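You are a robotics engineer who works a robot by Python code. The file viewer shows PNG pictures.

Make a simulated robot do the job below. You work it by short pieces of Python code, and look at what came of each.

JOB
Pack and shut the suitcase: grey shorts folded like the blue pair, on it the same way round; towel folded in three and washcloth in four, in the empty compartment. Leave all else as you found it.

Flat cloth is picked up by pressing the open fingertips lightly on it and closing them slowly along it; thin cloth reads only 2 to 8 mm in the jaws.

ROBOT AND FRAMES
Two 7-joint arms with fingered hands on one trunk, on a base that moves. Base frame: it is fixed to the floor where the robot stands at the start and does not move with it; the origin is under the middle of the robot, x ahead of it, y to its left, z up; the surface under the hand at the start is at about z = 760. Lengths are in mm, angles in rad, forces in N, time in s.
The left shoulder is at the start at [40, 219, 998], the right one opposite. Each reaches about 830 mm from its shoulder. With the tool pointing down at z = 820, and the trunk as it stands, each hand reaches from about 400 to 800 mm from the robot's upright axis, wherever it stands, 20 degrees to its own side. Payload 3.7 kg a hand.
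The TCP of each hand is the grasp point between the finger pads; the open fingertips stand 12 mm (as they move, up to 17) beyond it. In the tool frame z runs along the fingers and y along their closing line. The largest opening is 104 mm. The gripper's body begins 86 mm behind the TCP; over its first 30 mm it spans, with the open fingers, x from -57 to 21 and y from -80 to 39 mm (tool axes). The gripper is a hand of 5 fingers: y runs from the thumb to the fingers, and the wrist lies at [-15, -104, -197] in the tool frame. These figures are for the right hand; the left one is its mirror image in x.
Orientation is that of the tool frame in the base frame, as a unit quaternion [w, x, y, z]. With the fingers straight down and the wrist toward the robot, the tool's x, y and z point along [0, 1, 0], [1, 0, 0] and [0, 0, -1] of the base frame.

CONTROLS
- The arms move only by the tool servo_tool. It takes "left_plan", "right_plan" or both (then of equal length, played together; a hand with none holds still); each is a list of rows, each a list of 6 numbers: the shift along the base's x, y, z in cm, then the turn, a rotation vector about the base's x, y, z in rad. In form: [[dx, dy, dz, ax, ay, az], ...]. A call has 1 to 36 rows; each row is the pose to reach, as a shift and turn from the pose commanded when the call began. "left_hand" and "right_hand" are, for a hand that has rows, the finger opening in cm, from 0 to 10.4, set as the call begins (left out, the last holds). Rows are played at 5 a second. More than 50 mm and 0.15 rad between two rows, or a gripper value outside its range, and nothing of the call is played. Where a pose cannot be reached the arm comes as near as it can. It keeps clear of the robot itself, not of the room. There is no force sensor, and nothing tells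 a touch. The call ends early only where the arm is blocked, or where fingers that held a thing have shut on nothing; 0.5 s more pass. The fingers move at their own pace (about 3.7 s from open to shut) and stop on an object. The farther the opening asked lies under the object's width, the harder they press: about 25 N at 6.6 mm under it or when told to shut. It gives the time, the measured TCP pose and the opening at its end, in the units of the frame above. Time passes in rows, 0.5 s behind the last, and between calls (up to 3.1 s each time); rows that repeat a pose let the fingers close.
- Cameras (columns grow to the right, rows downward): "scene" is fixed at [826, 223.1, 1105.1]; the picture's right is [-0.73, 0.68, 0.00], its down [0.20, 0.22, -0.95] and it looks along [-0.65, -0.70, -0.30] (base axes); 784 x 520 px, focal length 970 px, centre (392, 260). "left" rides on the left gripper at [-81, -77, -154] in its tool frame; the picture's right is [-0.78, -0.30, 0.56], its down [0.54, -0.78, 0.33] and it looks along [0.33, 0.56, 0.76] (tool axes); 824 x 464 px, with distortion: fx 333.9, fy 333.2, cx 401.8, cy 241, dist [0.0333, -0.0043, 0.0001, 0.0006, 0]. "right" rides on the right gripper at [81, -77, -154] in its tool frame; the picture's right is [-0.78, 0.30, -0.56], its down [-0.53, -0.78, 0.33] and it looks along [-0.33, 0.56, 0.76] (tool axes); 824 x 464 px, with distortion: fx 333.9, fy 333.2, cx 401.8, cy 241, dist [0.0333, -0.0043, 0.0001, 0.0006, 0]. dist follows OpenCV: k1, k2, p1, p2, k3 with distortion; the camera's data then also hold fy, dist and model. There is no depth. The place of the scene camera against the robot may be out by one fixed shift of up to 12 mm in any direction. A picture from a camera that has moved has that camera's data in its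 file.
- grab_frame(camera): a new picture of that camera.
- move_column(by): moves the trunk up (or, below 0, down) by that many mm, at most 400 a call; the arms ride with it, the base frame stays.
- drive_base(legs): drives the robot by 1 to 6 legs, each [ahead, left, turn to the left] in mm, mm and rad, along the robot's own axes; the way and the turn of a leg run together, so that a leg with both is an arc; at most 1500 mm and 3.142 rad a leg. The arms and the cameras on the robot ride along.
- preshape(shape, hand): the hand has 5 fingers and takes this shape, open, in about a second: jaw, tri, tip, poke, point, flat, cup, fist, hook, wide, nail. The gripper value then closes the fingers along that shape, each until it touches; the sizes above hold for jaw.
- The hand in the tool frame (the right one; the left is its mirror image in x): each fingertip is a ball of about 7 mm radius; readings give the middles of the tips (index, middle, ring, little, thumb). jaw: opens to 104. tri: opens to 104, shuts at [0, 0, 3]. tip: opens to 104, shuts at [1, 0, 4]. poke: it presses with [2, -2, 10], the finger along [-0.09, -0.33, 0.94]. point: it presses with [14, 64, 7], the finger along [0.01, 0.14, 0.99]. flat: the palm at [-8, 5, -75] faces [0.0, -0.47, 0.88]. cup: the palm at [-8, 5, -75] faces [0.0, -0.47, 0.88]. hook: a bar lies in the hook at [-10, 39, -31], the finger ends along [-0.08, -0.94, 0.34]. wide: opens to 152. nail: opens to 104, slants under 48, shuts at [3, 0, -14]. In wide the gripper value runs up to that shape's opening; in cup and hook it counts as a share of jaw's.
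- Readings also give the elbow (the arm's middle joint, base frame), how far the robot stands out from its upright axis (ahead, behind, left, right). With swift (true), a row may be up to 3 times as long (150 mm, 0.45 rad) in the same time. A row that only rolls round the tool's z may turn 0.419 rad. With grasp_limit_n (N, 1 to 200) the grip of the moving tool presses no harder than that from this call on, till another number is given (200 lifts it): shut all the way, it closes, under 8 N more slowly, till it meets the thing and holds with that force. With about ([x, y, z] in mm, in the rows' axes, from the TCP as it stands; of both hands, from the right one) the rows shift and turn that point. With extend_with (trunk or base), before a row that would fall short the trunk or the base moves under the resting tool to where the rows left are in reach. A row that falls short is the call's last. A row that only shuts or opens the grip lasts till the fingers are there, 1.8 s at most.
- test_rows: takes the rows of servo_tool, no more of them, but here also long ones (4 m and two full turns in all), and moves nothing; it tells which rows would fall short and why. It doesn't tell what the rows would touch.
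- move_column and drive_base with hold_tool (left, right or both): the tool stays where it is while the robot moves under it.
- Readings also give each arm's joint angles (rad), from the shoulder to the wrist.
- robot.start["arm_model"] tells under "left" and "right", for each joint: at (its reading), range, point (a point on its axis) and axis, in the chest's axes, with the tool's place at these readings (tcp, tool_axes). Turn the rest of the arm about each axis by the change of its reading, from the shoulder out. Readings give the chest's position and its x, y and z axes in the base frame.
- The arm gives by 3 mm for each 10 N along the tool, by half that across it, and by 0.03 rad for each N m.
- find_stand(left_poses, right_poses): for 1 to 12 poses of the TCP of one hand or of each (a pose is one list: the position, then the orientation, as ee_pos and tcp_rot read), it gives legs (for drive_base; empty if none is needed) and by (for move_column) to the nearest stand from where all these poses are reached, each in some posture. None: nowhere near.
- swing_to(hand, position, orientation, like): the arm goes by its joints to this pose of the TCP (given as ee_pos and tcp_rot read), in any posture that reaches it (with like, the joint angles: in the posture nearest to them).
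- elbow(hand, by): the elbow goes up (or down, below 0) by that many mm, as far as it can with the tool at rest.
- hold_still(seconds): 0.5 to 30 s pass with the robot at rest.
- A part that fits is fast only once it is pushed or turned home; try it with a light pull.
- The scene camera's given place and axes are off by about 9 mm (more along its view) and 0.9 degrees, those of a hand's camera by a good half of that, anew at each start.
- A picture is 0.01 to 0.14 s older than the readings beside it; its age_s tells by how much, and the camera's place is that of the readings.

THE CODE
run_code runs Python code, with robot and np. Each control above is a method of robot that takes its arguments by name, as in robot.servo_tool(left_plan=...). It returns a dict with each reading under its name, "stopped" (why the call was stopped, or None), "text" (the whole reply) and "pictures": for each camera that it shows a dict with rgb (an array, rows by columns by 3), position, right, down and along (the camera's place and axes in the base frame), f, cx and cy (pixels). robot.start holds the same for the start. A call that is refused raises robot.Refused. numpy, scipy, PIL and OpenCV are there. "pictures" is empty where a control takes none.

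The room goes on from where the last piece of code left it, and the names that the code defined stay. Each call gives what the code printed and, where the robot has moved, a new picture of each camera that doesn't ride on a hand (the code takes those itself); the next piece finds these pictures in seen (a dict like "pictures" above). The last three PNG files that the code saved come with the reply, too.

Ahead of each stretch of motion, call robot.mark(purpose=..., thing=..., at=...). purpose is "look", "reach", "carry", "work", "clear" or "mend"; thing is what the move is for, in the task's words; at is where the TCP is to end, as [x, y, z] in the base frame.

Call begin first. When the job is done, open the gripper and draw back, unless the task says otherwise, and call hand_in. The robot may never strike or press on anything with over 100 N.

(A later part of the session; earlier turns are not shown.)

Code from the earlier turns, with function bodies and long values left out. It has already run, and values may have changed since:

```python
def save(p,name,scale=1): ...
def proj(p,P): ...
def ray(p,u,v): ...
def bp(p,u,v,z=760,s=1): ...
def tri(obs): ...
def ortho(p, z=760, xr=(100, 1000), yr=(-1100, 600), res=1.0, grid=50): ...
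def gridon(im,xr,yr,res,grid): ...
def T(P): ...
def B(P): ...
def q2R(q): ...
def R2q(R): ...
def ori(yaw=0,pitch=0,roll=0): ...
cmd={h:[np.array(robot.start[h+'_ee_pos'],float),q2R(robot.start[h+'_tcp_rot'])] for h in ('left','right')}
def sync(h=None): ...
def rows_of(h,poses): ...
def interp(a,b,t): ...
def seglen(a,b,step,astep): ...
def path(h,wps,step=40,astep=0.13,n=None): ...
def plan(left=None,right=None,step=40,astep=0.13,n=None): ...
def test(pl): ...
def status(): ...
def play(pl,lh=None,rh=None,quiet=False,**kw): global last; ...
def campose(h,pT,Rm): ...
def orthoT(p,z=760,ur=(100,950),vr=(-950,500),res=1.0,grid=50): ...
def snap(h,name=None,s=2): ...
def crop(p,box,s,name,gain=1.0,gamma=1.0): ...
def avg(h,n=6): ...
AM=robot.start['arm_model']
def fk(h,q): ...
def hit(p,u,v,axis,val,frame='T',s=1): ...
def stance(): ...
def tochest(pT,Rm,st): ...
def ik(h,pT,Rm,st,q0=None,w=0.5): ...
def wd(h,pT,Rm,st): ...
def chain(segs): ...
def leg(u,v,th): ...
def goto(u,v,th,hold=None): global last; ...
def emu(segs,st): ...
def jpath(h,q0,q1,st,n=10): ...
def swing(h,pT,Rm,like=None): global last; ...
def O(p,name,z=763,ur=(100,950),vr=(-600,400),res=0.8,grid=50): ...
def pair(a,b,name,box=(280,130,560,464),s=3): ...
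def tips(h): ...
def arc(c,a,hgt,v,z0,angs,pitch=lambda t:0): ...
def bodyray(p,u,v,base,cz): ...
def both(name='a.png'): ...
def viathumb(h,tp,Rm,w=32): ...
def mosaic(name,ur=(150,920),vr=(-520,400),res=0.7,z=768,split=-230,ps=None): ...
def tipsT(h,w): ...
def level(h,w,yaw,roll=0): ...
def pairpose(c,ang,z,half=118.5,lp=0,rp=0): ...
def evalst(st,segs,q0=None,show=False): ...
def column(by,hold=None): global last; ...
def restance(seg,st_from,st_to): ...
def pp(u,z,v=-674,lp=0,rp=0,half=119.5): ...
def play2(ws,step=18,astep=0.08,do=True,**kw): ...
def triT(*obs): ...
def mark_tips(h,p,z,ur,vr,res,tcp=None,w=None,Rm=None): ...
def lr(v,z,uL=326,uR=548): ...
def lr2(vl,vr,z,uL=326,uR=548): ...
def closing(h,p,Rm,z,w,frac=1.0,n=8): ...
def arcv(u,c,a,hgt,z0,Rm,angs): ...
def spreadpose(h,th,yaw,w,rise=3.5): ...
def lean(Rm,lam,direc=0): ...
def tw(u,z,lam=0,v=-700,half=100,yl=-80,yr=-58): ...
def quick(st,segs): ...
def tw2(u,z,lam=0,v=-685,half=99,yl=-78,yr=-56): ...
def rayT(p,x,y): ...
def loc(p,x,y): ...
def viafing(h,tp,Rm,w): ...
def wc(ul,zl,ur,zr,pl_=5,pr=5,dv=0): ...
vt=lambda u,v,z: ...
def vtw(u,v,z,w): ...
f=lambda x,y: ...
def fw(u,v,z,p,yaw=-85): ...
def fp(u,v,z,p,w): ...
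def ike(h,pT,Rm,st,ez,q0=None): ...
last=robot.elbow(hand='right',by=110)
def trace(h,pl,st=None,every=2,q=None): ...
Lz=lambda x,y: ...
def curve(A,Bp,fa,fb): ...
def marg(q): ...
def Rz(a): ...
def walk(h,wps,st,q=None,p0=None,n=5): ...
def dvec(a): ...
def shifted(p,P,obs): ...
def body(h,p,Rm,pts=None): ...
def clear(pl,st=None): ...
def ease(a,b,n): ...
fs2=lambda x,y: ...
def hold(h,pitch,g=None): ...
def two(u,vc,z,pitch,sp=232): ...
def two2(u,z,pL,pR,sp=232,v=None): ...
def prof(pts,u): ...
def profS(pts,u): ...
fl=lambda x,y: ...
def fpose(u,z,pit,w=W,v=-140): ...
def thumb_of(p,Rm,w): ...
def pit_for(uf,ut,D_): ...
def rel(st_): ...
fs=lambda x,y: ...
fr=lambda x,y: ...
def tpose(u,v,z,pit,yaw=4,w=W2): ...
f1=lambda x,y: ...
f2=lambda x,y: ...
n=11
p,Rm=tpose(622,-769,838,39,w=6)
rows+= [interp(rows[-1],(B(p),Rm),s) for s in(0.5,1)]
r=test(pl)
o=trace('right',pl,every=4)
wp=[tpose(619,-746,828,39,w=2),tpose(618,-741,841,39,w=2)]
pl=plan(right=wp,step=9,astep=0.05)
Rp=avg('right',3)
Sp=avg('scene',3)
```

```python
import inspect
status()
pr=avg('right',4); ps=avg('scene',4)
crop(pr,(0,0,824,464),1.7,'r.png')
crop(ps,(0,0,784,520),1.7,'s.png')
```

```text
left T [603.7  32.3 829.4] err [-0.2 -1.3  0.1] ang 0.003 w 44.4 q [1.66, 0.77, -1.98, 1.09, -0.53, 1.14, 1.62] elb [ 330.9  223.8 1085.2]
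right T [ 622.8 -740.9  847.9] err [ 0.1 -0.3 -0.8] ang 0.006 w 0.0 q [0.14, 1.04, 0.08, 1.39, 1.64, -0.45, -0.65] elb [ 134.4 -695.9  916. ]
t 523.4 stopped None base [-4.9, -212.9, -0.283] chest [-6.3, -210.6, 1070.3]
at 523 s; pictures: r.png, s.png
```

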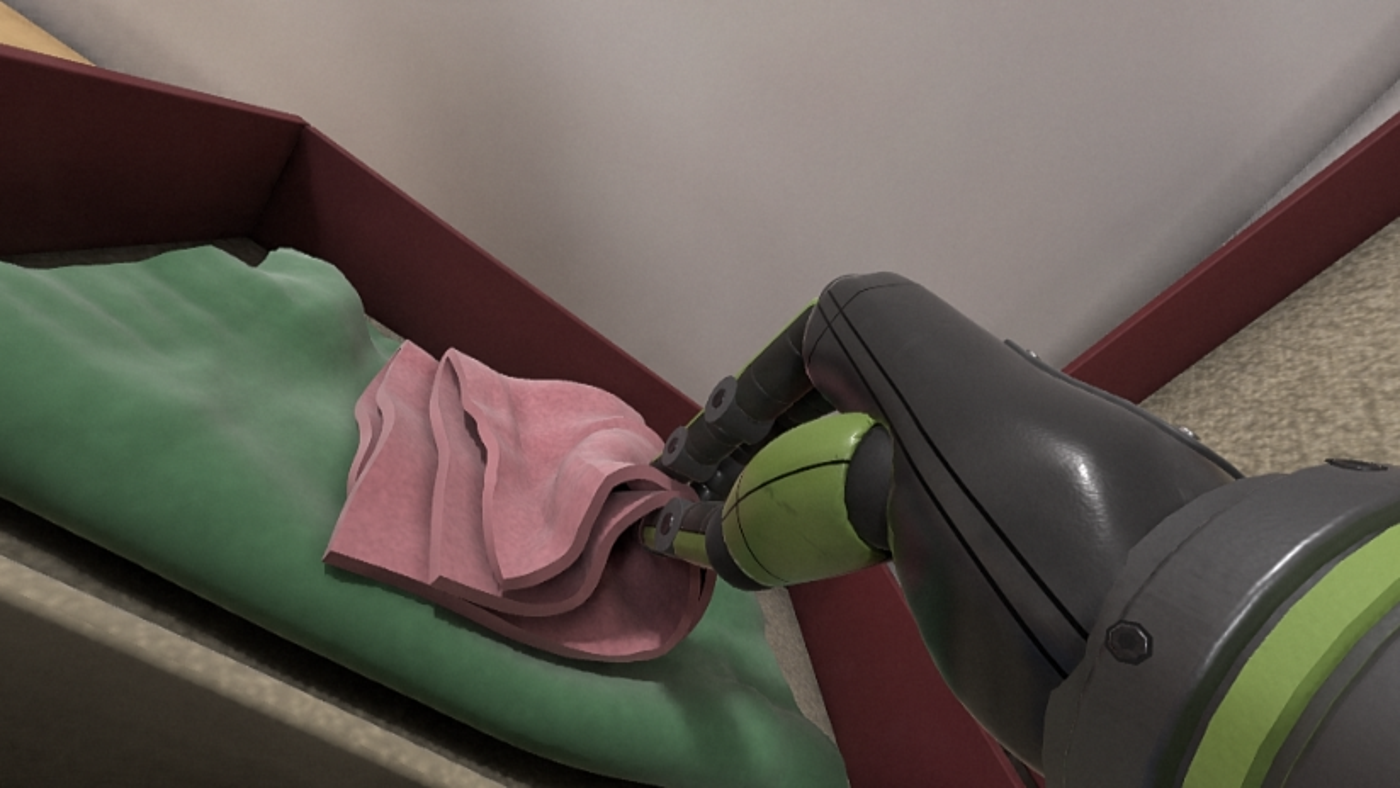

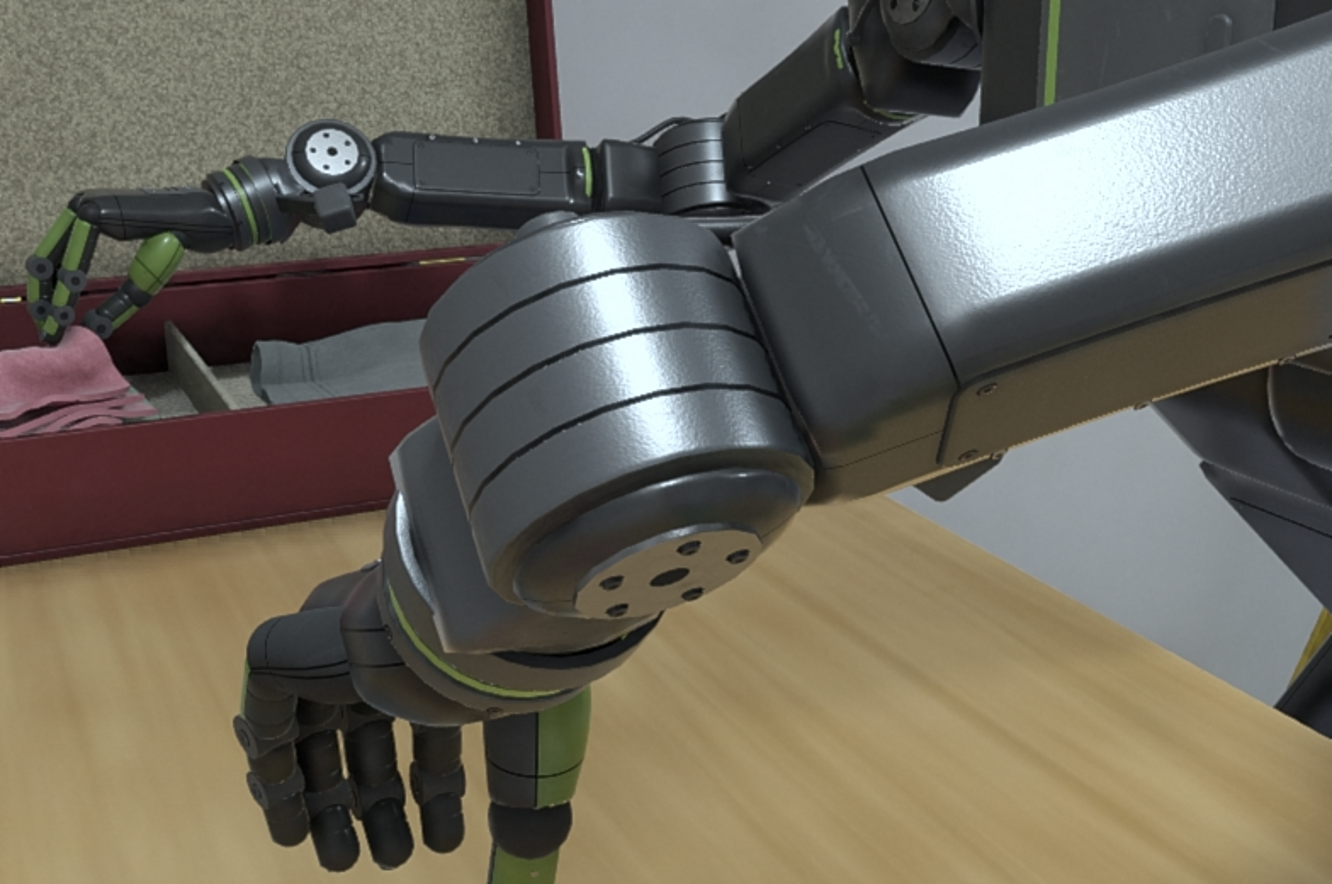

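```python
def tp2(u,v,z,pit,roll=0,yaw=4,w=2):
    Rm=ori(yaw,pit,roll);return (np.array(viathumb('right',[u,v,z],Rm,w)),Rm)
a=tp2(618,-756,856,43,28)
pl=plan(right=[a],step=8,astep=0.08)
print(len(pl['right']));o=trace('right',pl,every=2)
print(AM['right']['range'])
test(pl)
print(tips('right'))
crop(pr,(170,170,470,410),4.5,'r.png',1.3)
```

```text
7
0 [0.16, 1.01, 0.1, 1.36, 1.7, -0.48, -0.68] 0.0 elb [ 139. -693.  910.] tcp [ 623. -743.  851.]
2 [0.19, 0.97, 0.14, 1.29, 1.79, -0.55, -0.69] 0.0 elb [ 145. -688.  903.] tcp [ 623. -749.  855.]
4 [0.22, 0.95, 0.18, 1.22, 1.87, -0.62, -0.68] 0.0 elb [ 152. -683.  899.] tcp [ 623. -754.  859.]
6 [0.26, 0.93, 0.2, 1.15, 1.94, -0.67, -0.66] 0.0 elb [ 160. -680.  896.] tcp [ 622. -759.  863.]
[[-1.15192, 2.96706], [-0.40143, 2.56563], [-2.56563, 2.56563], [0.03491, 2.51327], [-2.86234, 2.86234], [-2.00713, 2.00713], [-3.00197, 3.00197]]
every row is in reach
right fingertips at the last pose, as now bent (base frame): [[396.0, -899.0, 866.0], [391.0, -912.0, 858.0], [383.0, -926.0, 849.0], [372.0, -943.0, 852.0], [383.0, -896.0, 853.0]]
[[ 629.8 -734.6  847.2]
 [ 628.3 -750.4  847.4]
 [ 624.7 -768.6  846.9]
 [ 619.5 -784.6  858.6]
 [ 616.2 -741.   836.7]]
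at 523 s; pictures: scene, r.png
```

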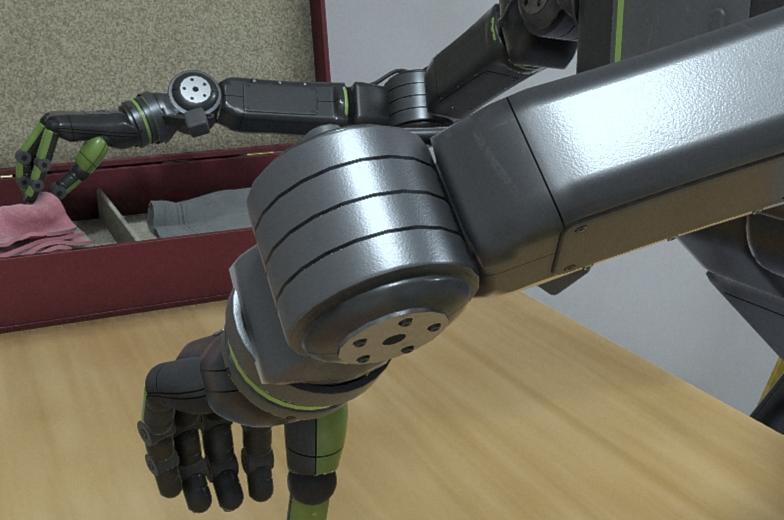

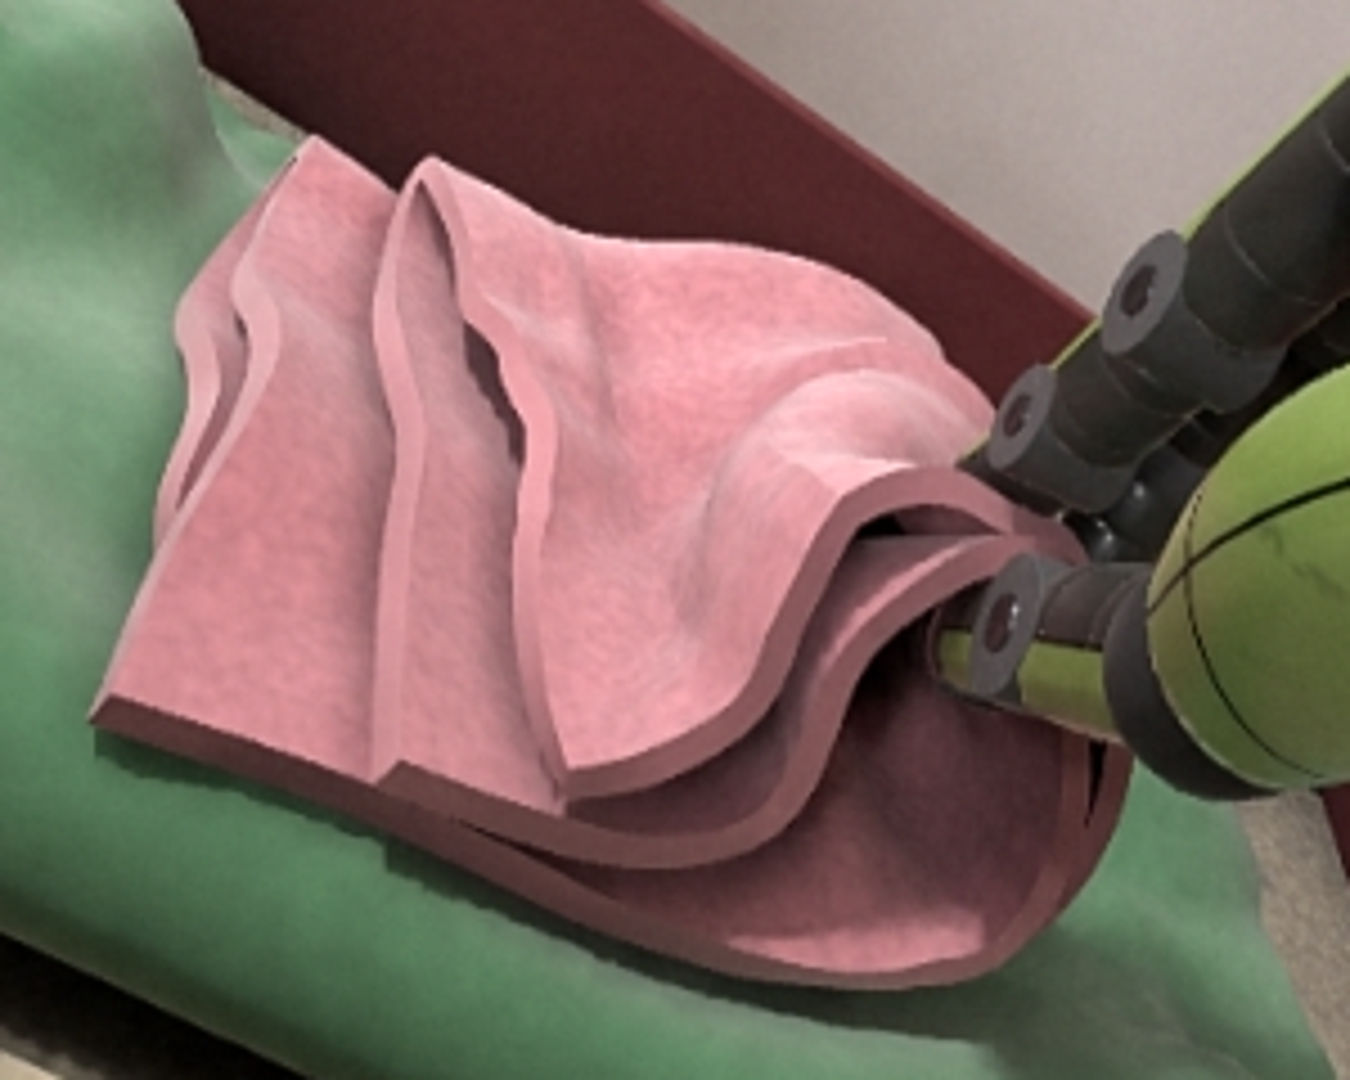

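```python
a=tp2(620,-748,868,42,28)
robot.mark(purpose='mend',thing='washcloth',at=B(a[0]).tolist())
pl={'right':ease(tuple(cmd['right']),(B(a[0]),a[1]),8)}
play(pl)
pr=avg('right',4); ps=avg('scene',4)
crop(pr,(100,100,560,440),3,'r.png',1.3)
crop(ps,(0,100,200,300),5,'s.png',1.2)
print(tips('right'))
```

```text
left T [603.8  32.2 829.5] err [-0.1 -1.4  0.2] ang 0.002 w 44.4 q [1.66, 0.77, -1.98, 1.09, -0.53, 1.14, 1.62] elb [ 330.9  223.8 1085.2]
right T [ 624.7 -752.4  875.1] err [ 0.2 -1.   0.1] ang 0.005 w 0.0 q [0.26, 0.98, 0.16, 1.19, 1.94, -0.65, -0.58] elb [ 155.6 -686.7  907. ]
t 525.5 stopped None base [-4.9, -212.9, -0.283] chest [-6.3, -210.8, 1069.8]
[[ 631.8 -746.6  877.6]
 [ 630.2 -760.5  870.3]
 [ 626.6 -776.3  861.3]
 [ 621.  -795.9  864. ]
 [ 618.7 -748.   865.2]]
at 525 s; pictures: scene, r.png, s.png
```

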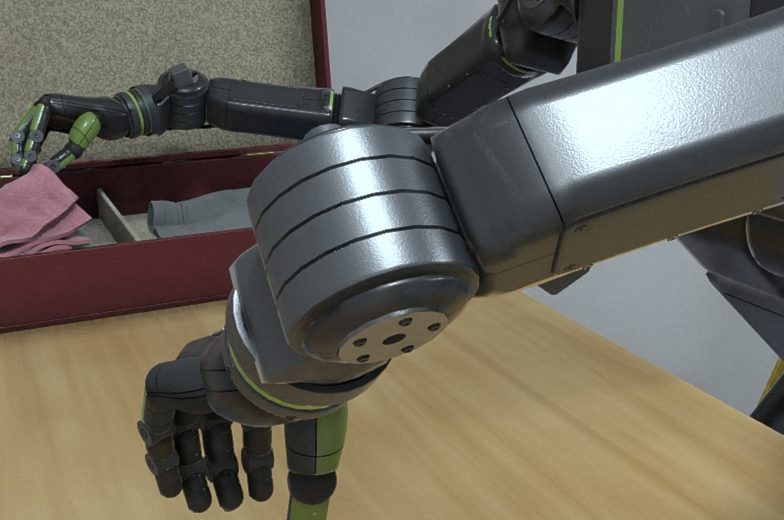

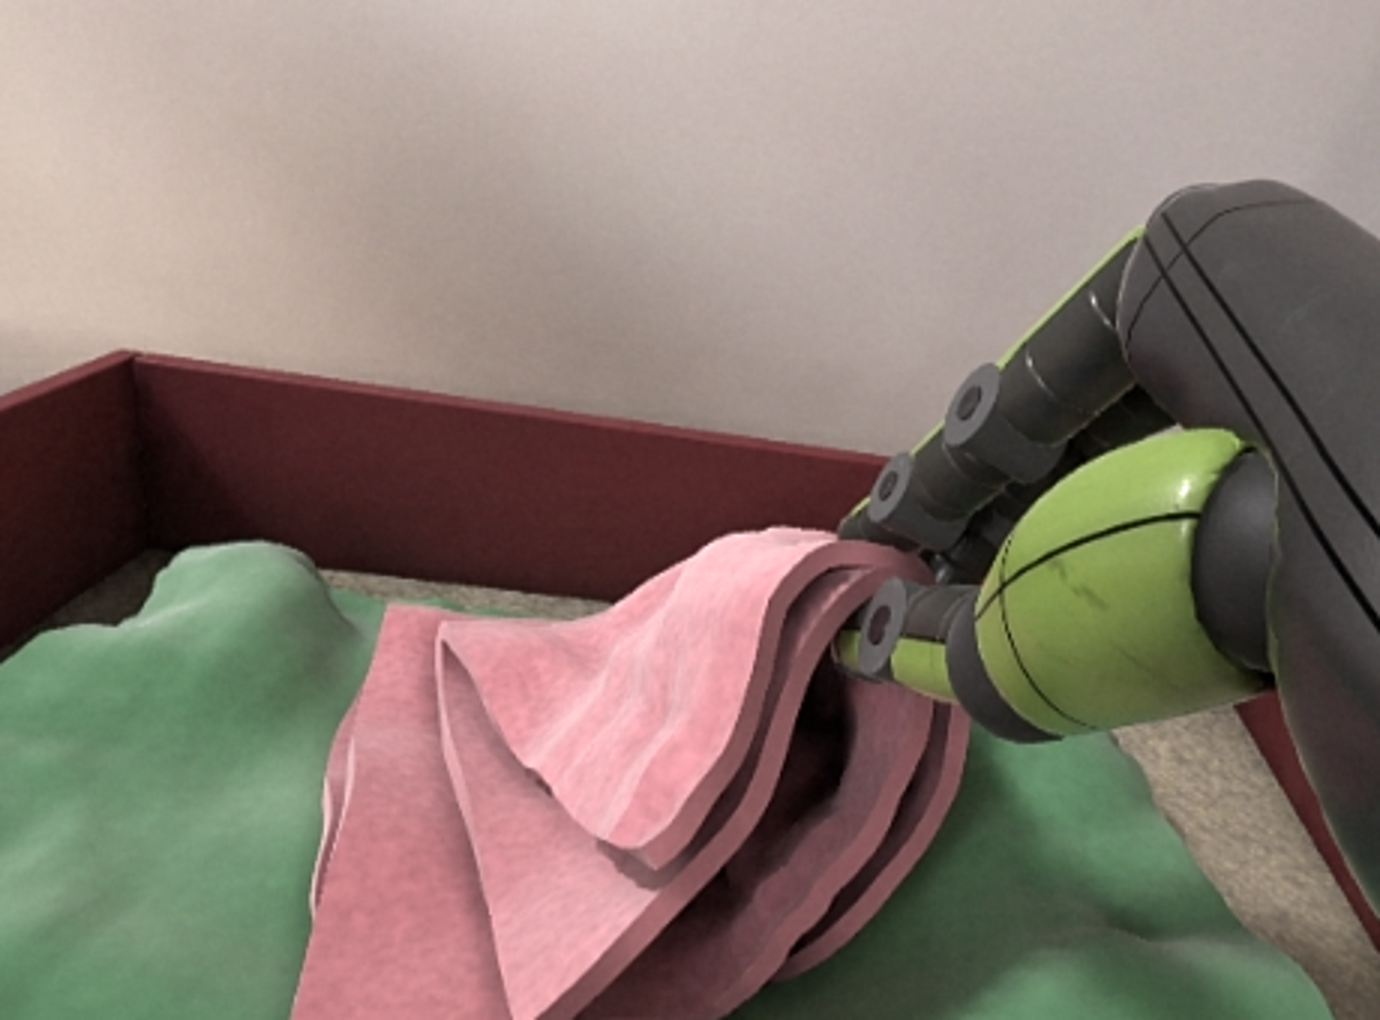

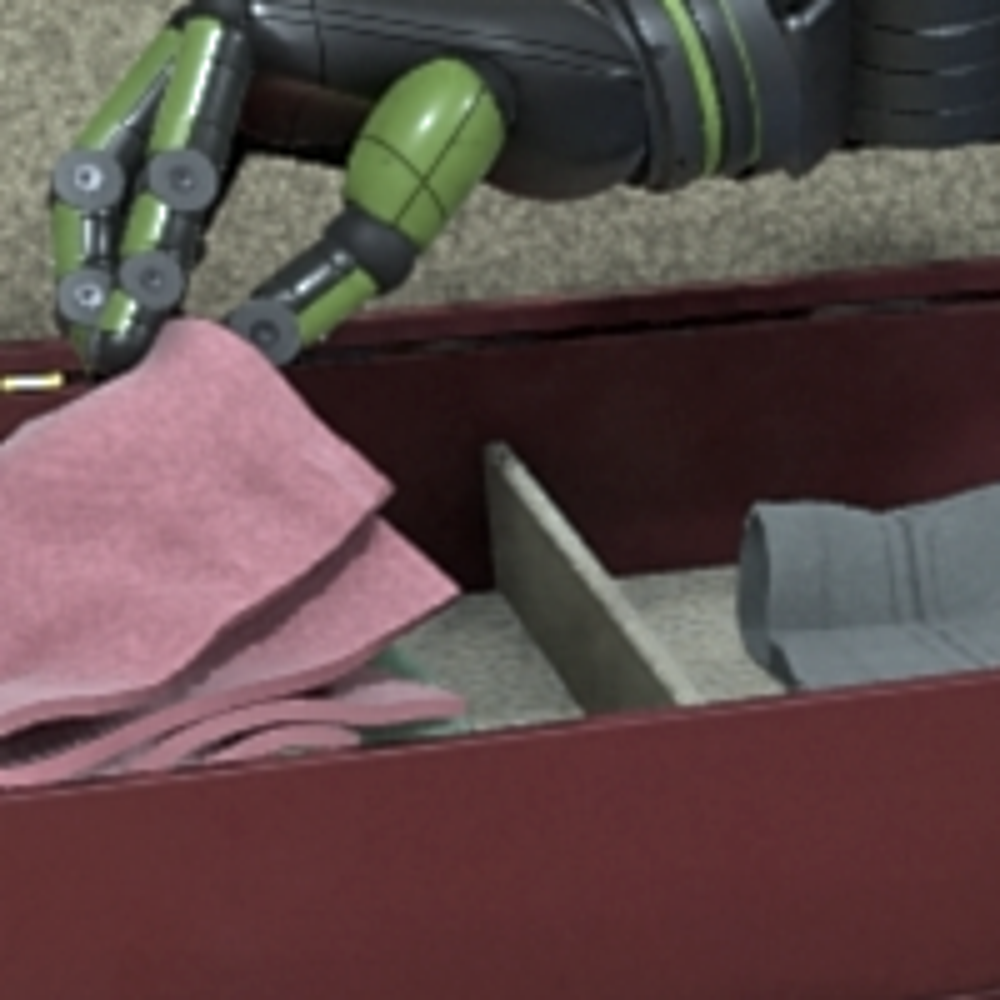

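```python
crop(pr,(150,250,450,464),4.5,'r.png',1.3)
print(proj(ps,B(tips('right')[4])),proj(ps,B(tips('right')[0])),proj(ps,B([590,-659,800])))
```

```text
[ 21.2 171.3] [  8.2 162.1] [ 64.5 240.7]
at 525 s; pictures: r.png
```

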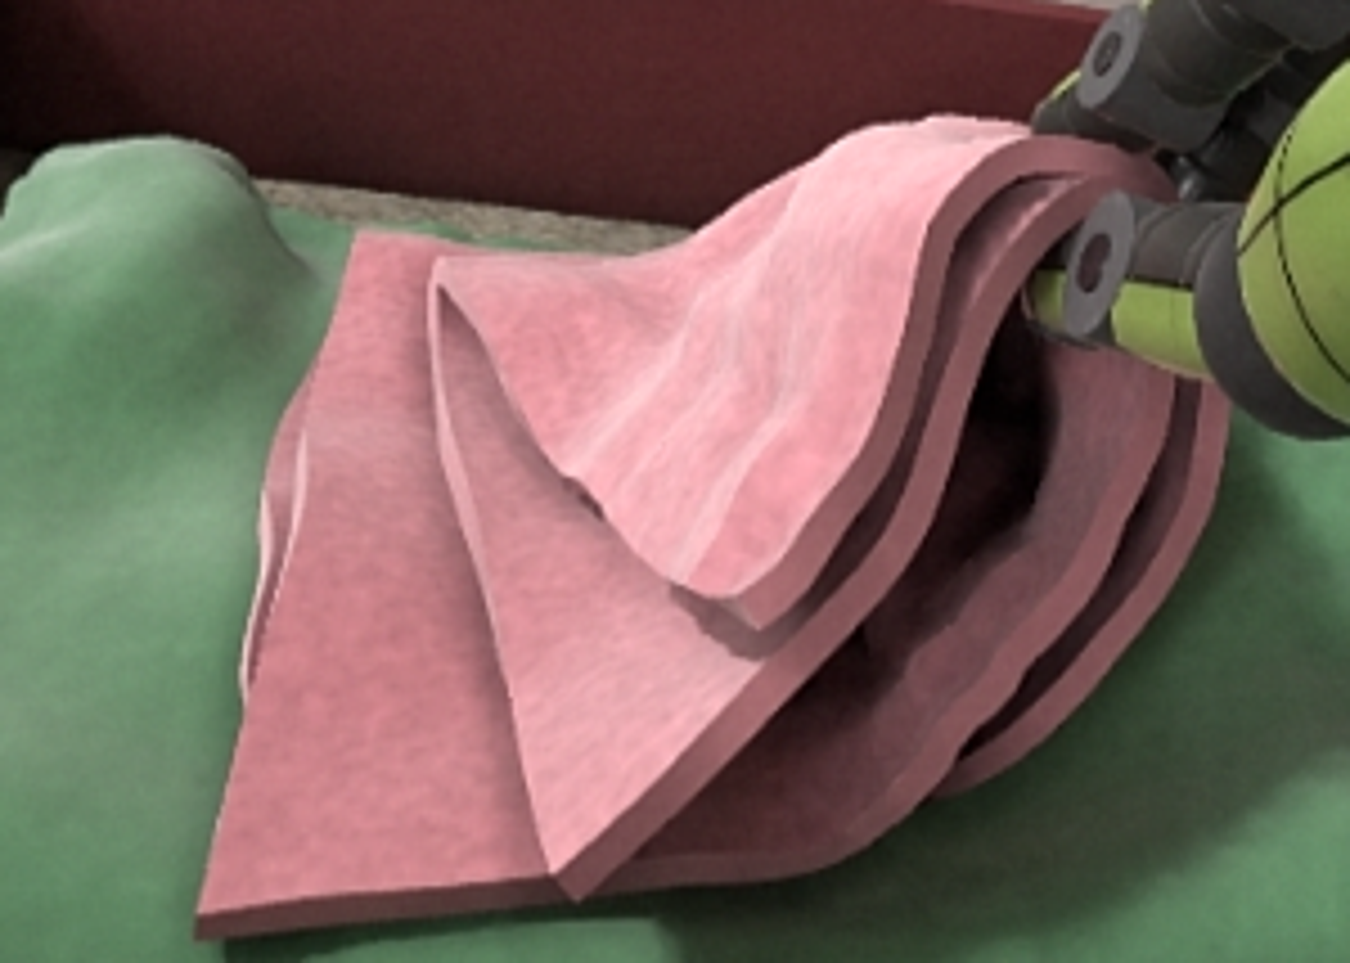

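```python
def rc(p):
    q=dict(p);q['position']=np.array(p['position'])+q2R(last['right_tcp_rot'])@np.array([-3.5,-4,1.5]);return q
prc=rc(pr)
sh=shifted(ps,[590,-659,800],(92,240.5))
for s_ in (sh,shifted(ps,tips('right')[0],(22,166))):
  print(proj(s_,B(tips('right')[4])),proj(s_,B(tips('right')[0])))
  for n,(a,b) in dict(L3=((198,915),(460,698)),L2=((553,872),(458,590)),L1=((742,598),(393,487))).items():
    print(n,triT((prc,150+a[0]/4.5,250+a[1]/4.5),(s_,b[0]/5,100+b[1]/5)))
print(hit(prc,150+357/4.5,250+232/4.5,2,803),hit(prc,150+437/4.5,250+258/4.5,2,813))
```

```text
[ 47.9 171.7] [ 35.2 162.5]
L3 (array([ 587.6, -662.2,  798.9]), [array([ 3.1, -5.1]), array([1.7, 0.9])])
L2 (array([ 580.5, -699.2,  814.9]), [array([ 1.7, -3.7]), array([1.1, 0.7])])
L1 (array([ 592. , -713.5,  838.7]), [array([-0.1,  0.2]), array([-0.1, -0.1])])
[ 34.8 175.1] [ 21.9 166. ]
L3 (array([ 576.9, -663.7,  804.2]), [array([-5.3,  8.5]), array([-2.8, -1.4])])
L2 (array([ 569.5, -699.3,  820.7]), [array([-4.5,  9.4]), array([-2.8, -1.6])])
L1 (array([ 579.9, -713.1,  844.5]), [array([-4.3, 10. ]), array([-3. , -2.4])])
[ 711.5 -629.3  803. ] [ 690.4 -649.8  813. ]
at 525 s; pictures: none, as the robot has not moved
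```

```python
a=tp2(626,-716,867,42,28)
robot.mark(purpose='mend',thing='washcloth',at=B(a[0]).tolist())
pl={'right':ease(tuple(cmd['right']),(B(a[0]),a[1]),7)}
play(pl)
pr=avg('right',4); ps=avg('scene',4)
crop(pr,(170,224,500,464),4.2,'r.png',1.3)
crop(ps,(0,100,200,300),5,'s.png',1.2)
print(tips('right'))
```

```text
left T [603.8  32.2 829.4] err [-0.1 -1.4  0.1] ang 0.002 w 44.4 q [1.66, 0.77, -1.98, 1.09, -0.53, 1.14, 1.62] elb [ 330.9  223.8 1085.2]
right T [ 630.2 -719.7  873. ] err [-0.4 -0.3 -1. ] ang 0.003 w 0.0 q [0.21, 0.98, 0.12, 1.31, 1.87, -0.55, -0.47] elb [ 148.2 -686.8  903.9]
t 527.0 stopped None base [-4.9, -212.9, -0.283] chest [-6.3, -210.7, 1069.8]
[[ 637.3 -713.9  875.5]
 [ 635.7 -727.9  868.2]
 [ 632.  -743.6  859.2]
 [ 626.4 -763.2  861.9]
 [ 624.2 -715.3  863.1]]
at 527 s; pictures: scene, r.png, s.png
```

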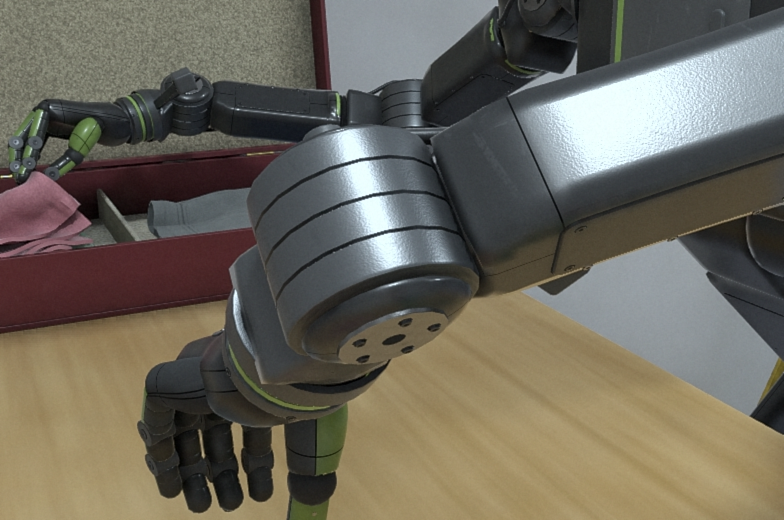

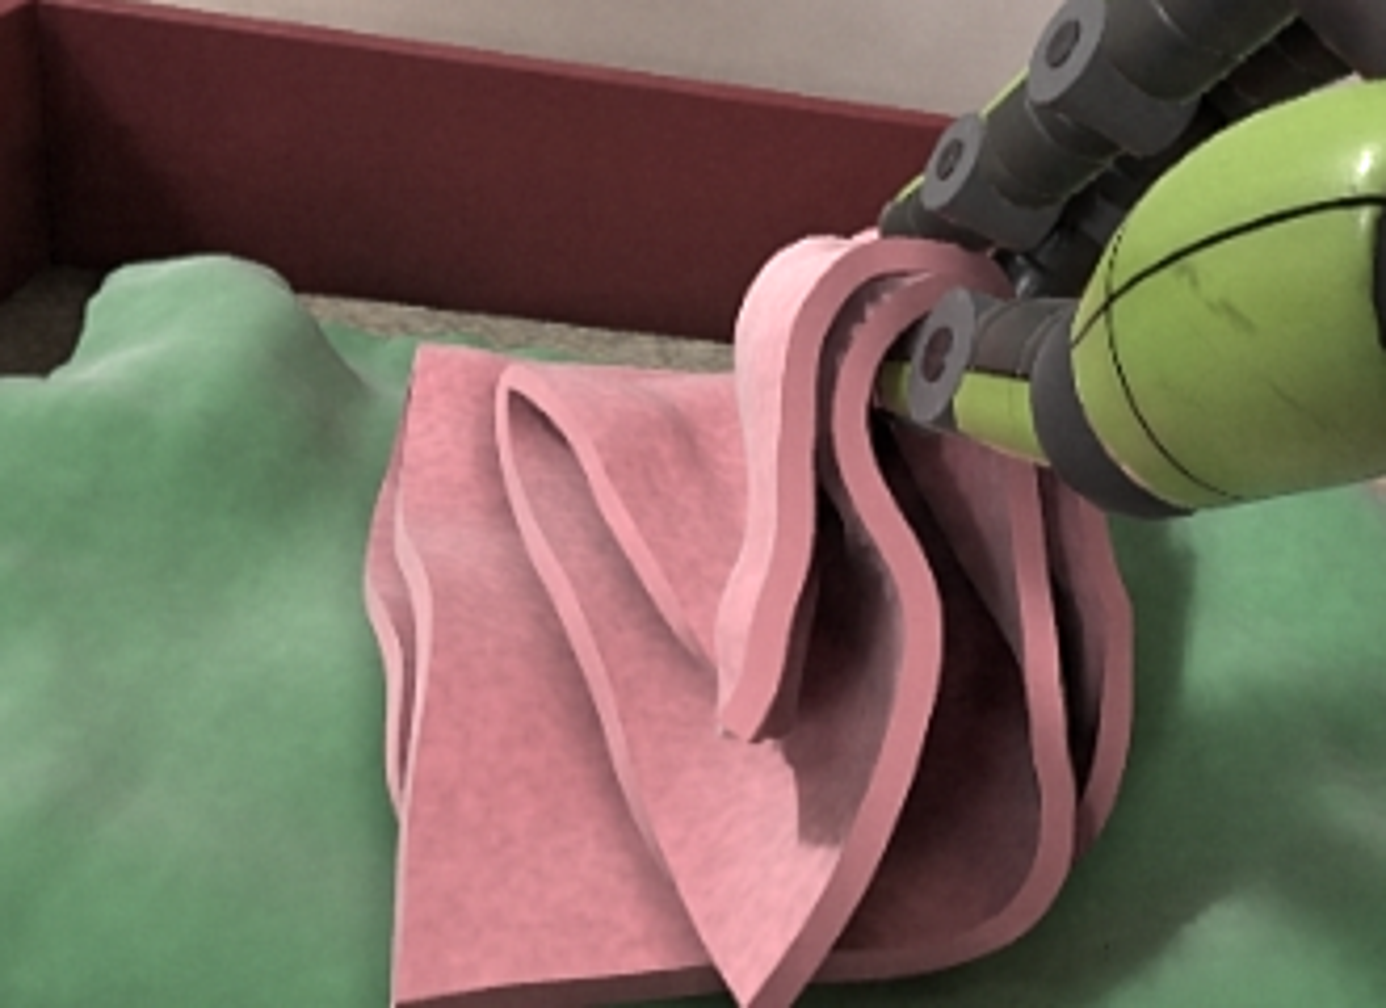

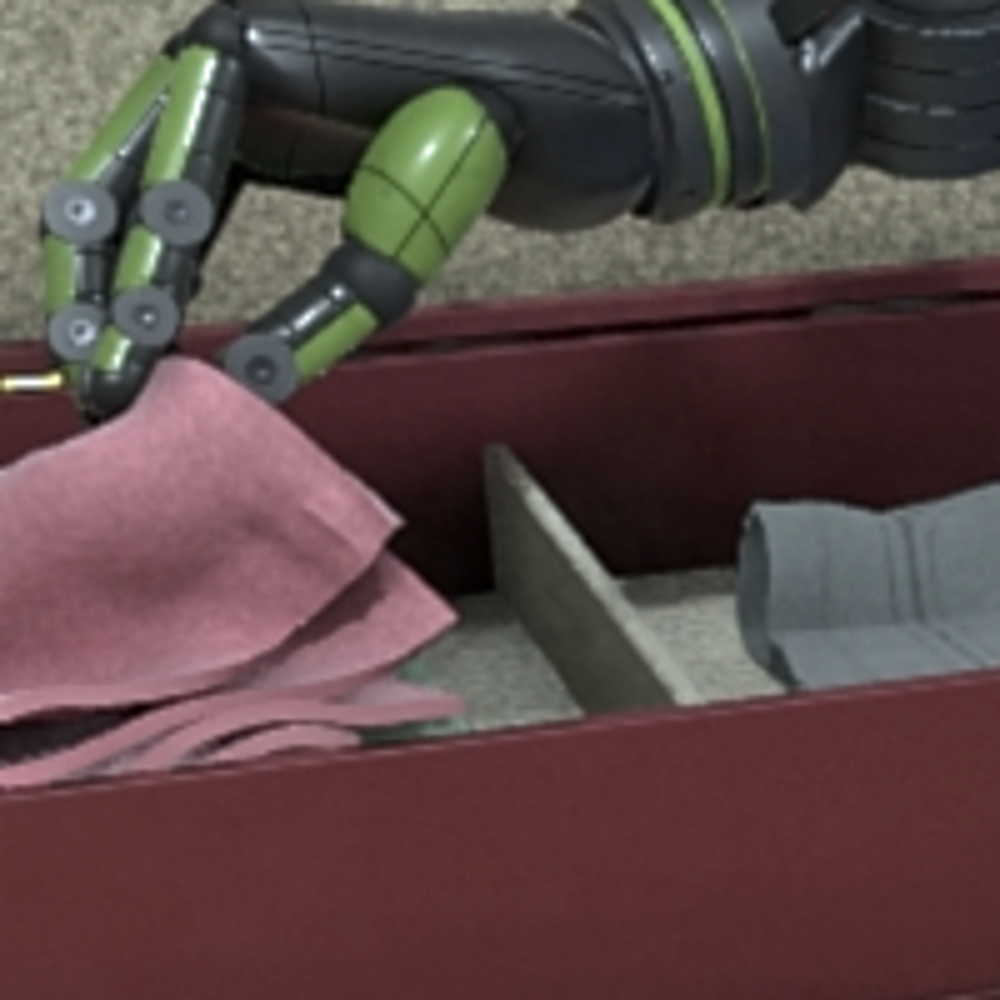

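```python
a1=tp2(626,-714,886,42,28);a=tp2(626,-696,895,42,28)
robot.mark(purpose='mend',thing='washcloth',at=B(a[0]).tolist())
pl=plan(right=[a1,a],step=6,astep=0.08)
play(pl)
pr=avg('right',4); ps=avg('scene',4)
crop(pr,(170,224,500,464),4.2,'r.png',1.3)
crop(ps,(0,100,200,300),5,'s.png',1.2)
print(tips('right'))
```

```text
left T [603.8  32.2 829.4] err [-0.1 -1.4  0.1] ang 0.002 w 44.4 q [1.66, 0.77, -1.98, 1.09, -0.53, 1.14, 1.62] elb [ 330.9  223.8 1085.2]
right T [ 630.6 -700.1  902.7] err [ 0.  -0.7  0.7] ang 0.005 w 0.0 q [0.19, 1.06, 0.07, 1.43, 1.79, -0.47, -0.27] elb [ 140.5 -699.5  922.9]
t 529.6 stopped None base [-4.9, -212.9, -0.283] chest [-6.2, -210.8, 1069.9]
[[ 637.7 -694.3  905.2]
 [ 636.1 -708.3  897.9]
 [ 632.4 -724.1  888.9]
 [ 626.8 -743.6  891.6]
 [ 624.6 -695.7  892.8]]
at 530 s; pictures: scene, r.png, s.png
```

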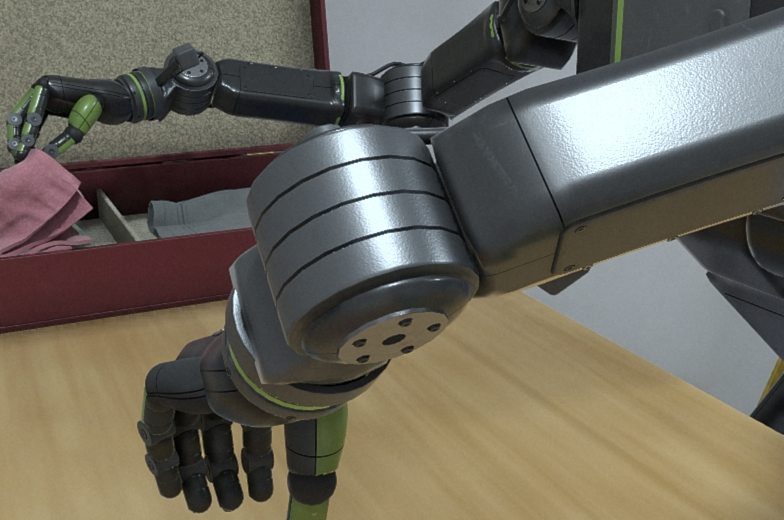

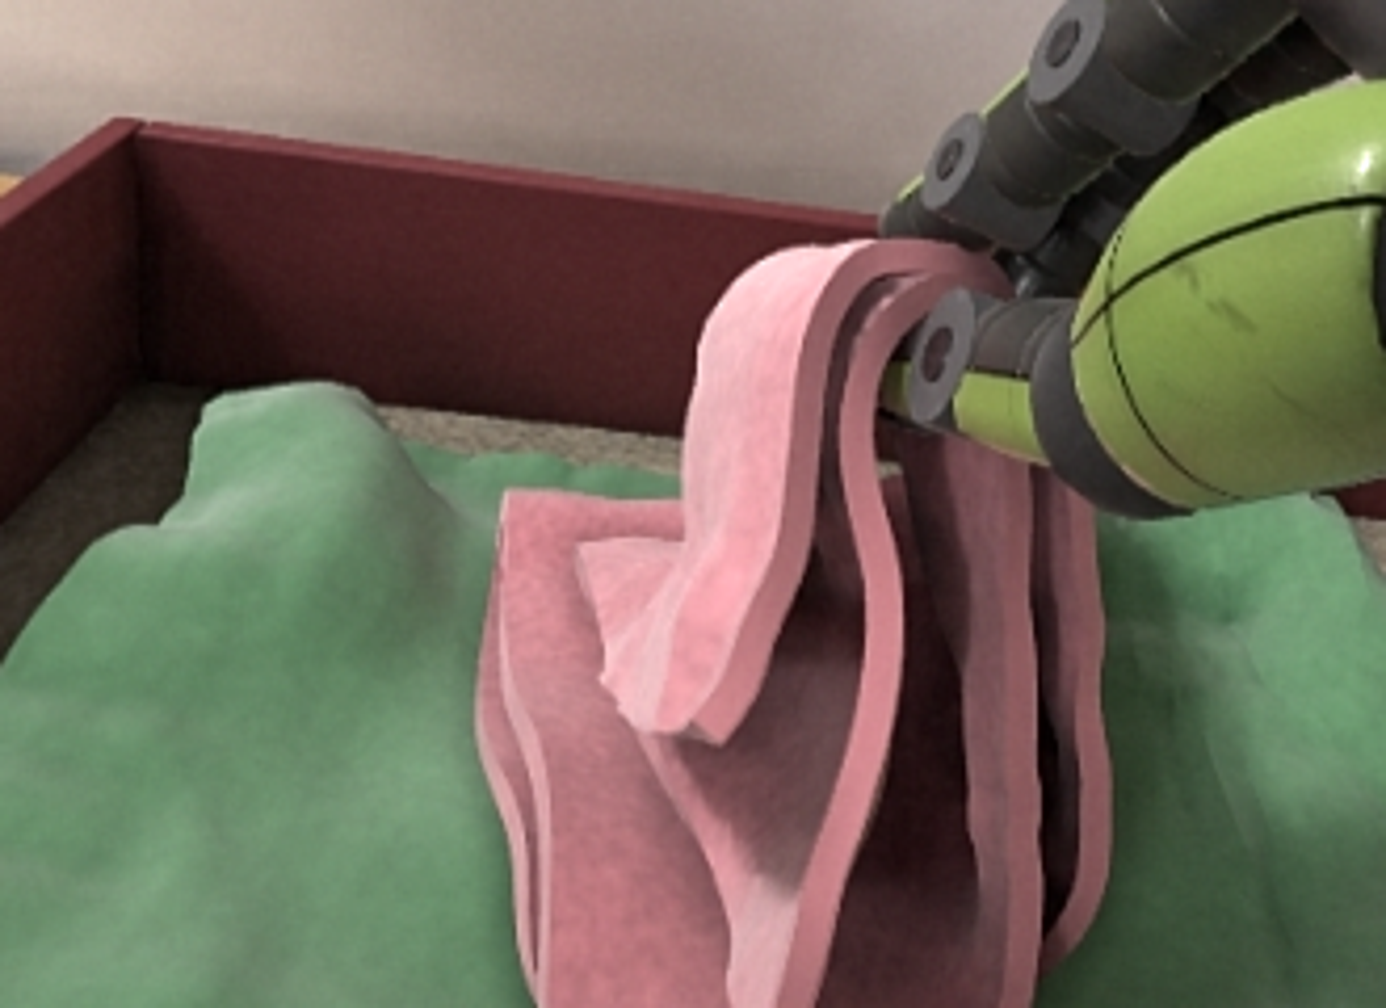

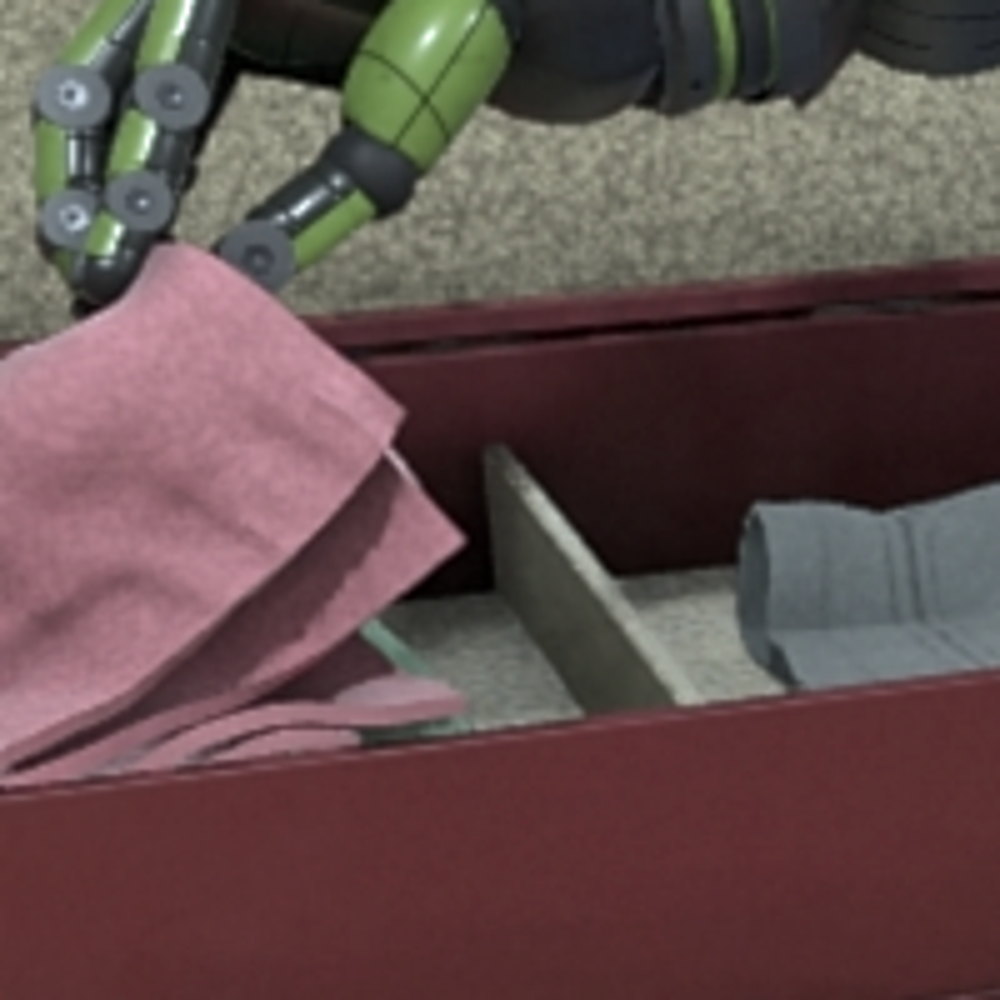

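```python
prc=rc(pr)
print('L1',triT((prc,170+700/4.2,224+725/4.2),(sh,405/5,100+412/5)), hit(prc,170+507/4.2,224+492/4.2,2,803),hit(prc,170+580/4.2,224+545/4.2,2,813))
a1=tp2(630,-679,892,42,28);a=tp2(632,-679,868,42,28)
robot.mark(purpose='mend',thing='washcloth',at=B(a[0]).tolist())
pl=plan(right=[a1,a],step=6,astep=0.08)
play(pl)
pr=avg('right',4); ps=avg('scene',4)
crop(pr,(170,224,500,464),4.2,'r.png',1.3)
crop(ps,(0,100,200,300),5,'s.png',1.2)
print(tips('right'))
```

```text
L1 (array([ 593.1, -673. ,  864.3]), [array([ 0.7, -1.7]), array([0.5, 0.4])]) [ 709.2 -629.4  803. ] [ 683.1 -647.6  813. ]
left T [603.8  32.3 829.3] err [-0.1 -1.3  0. ] ang 0.003 w 44.4 q [1.66, 0.77, -1.98, 1.09, -0.53, 1.14, 1.62] elb [ 330.9  223.8 1085.2]
right T [ 636.7 -682.2  875.4] err [0.1 0.2 0.4] ang 0.005 w 0.0 q [0.19, 1.02, 0.02, 1.43, 1.78, -0.41, -0.29] elb [ 142.6 -692.6  911. ]
t 531.5 stopped None base [-4.9, -212.9, -0.283] chest [-6.2, -210.7, 1069.8]
[[ 643.7 -676.4  877.9]
 [ 642.2 -690.4  870.6]
 [ 638.5 -706.2  861.6]
 [ 632.9 -725.7  864.3]
 [ 630.6 -677.8  865.5]]
at 532 s; pictures: scene, r.png, s.png
```

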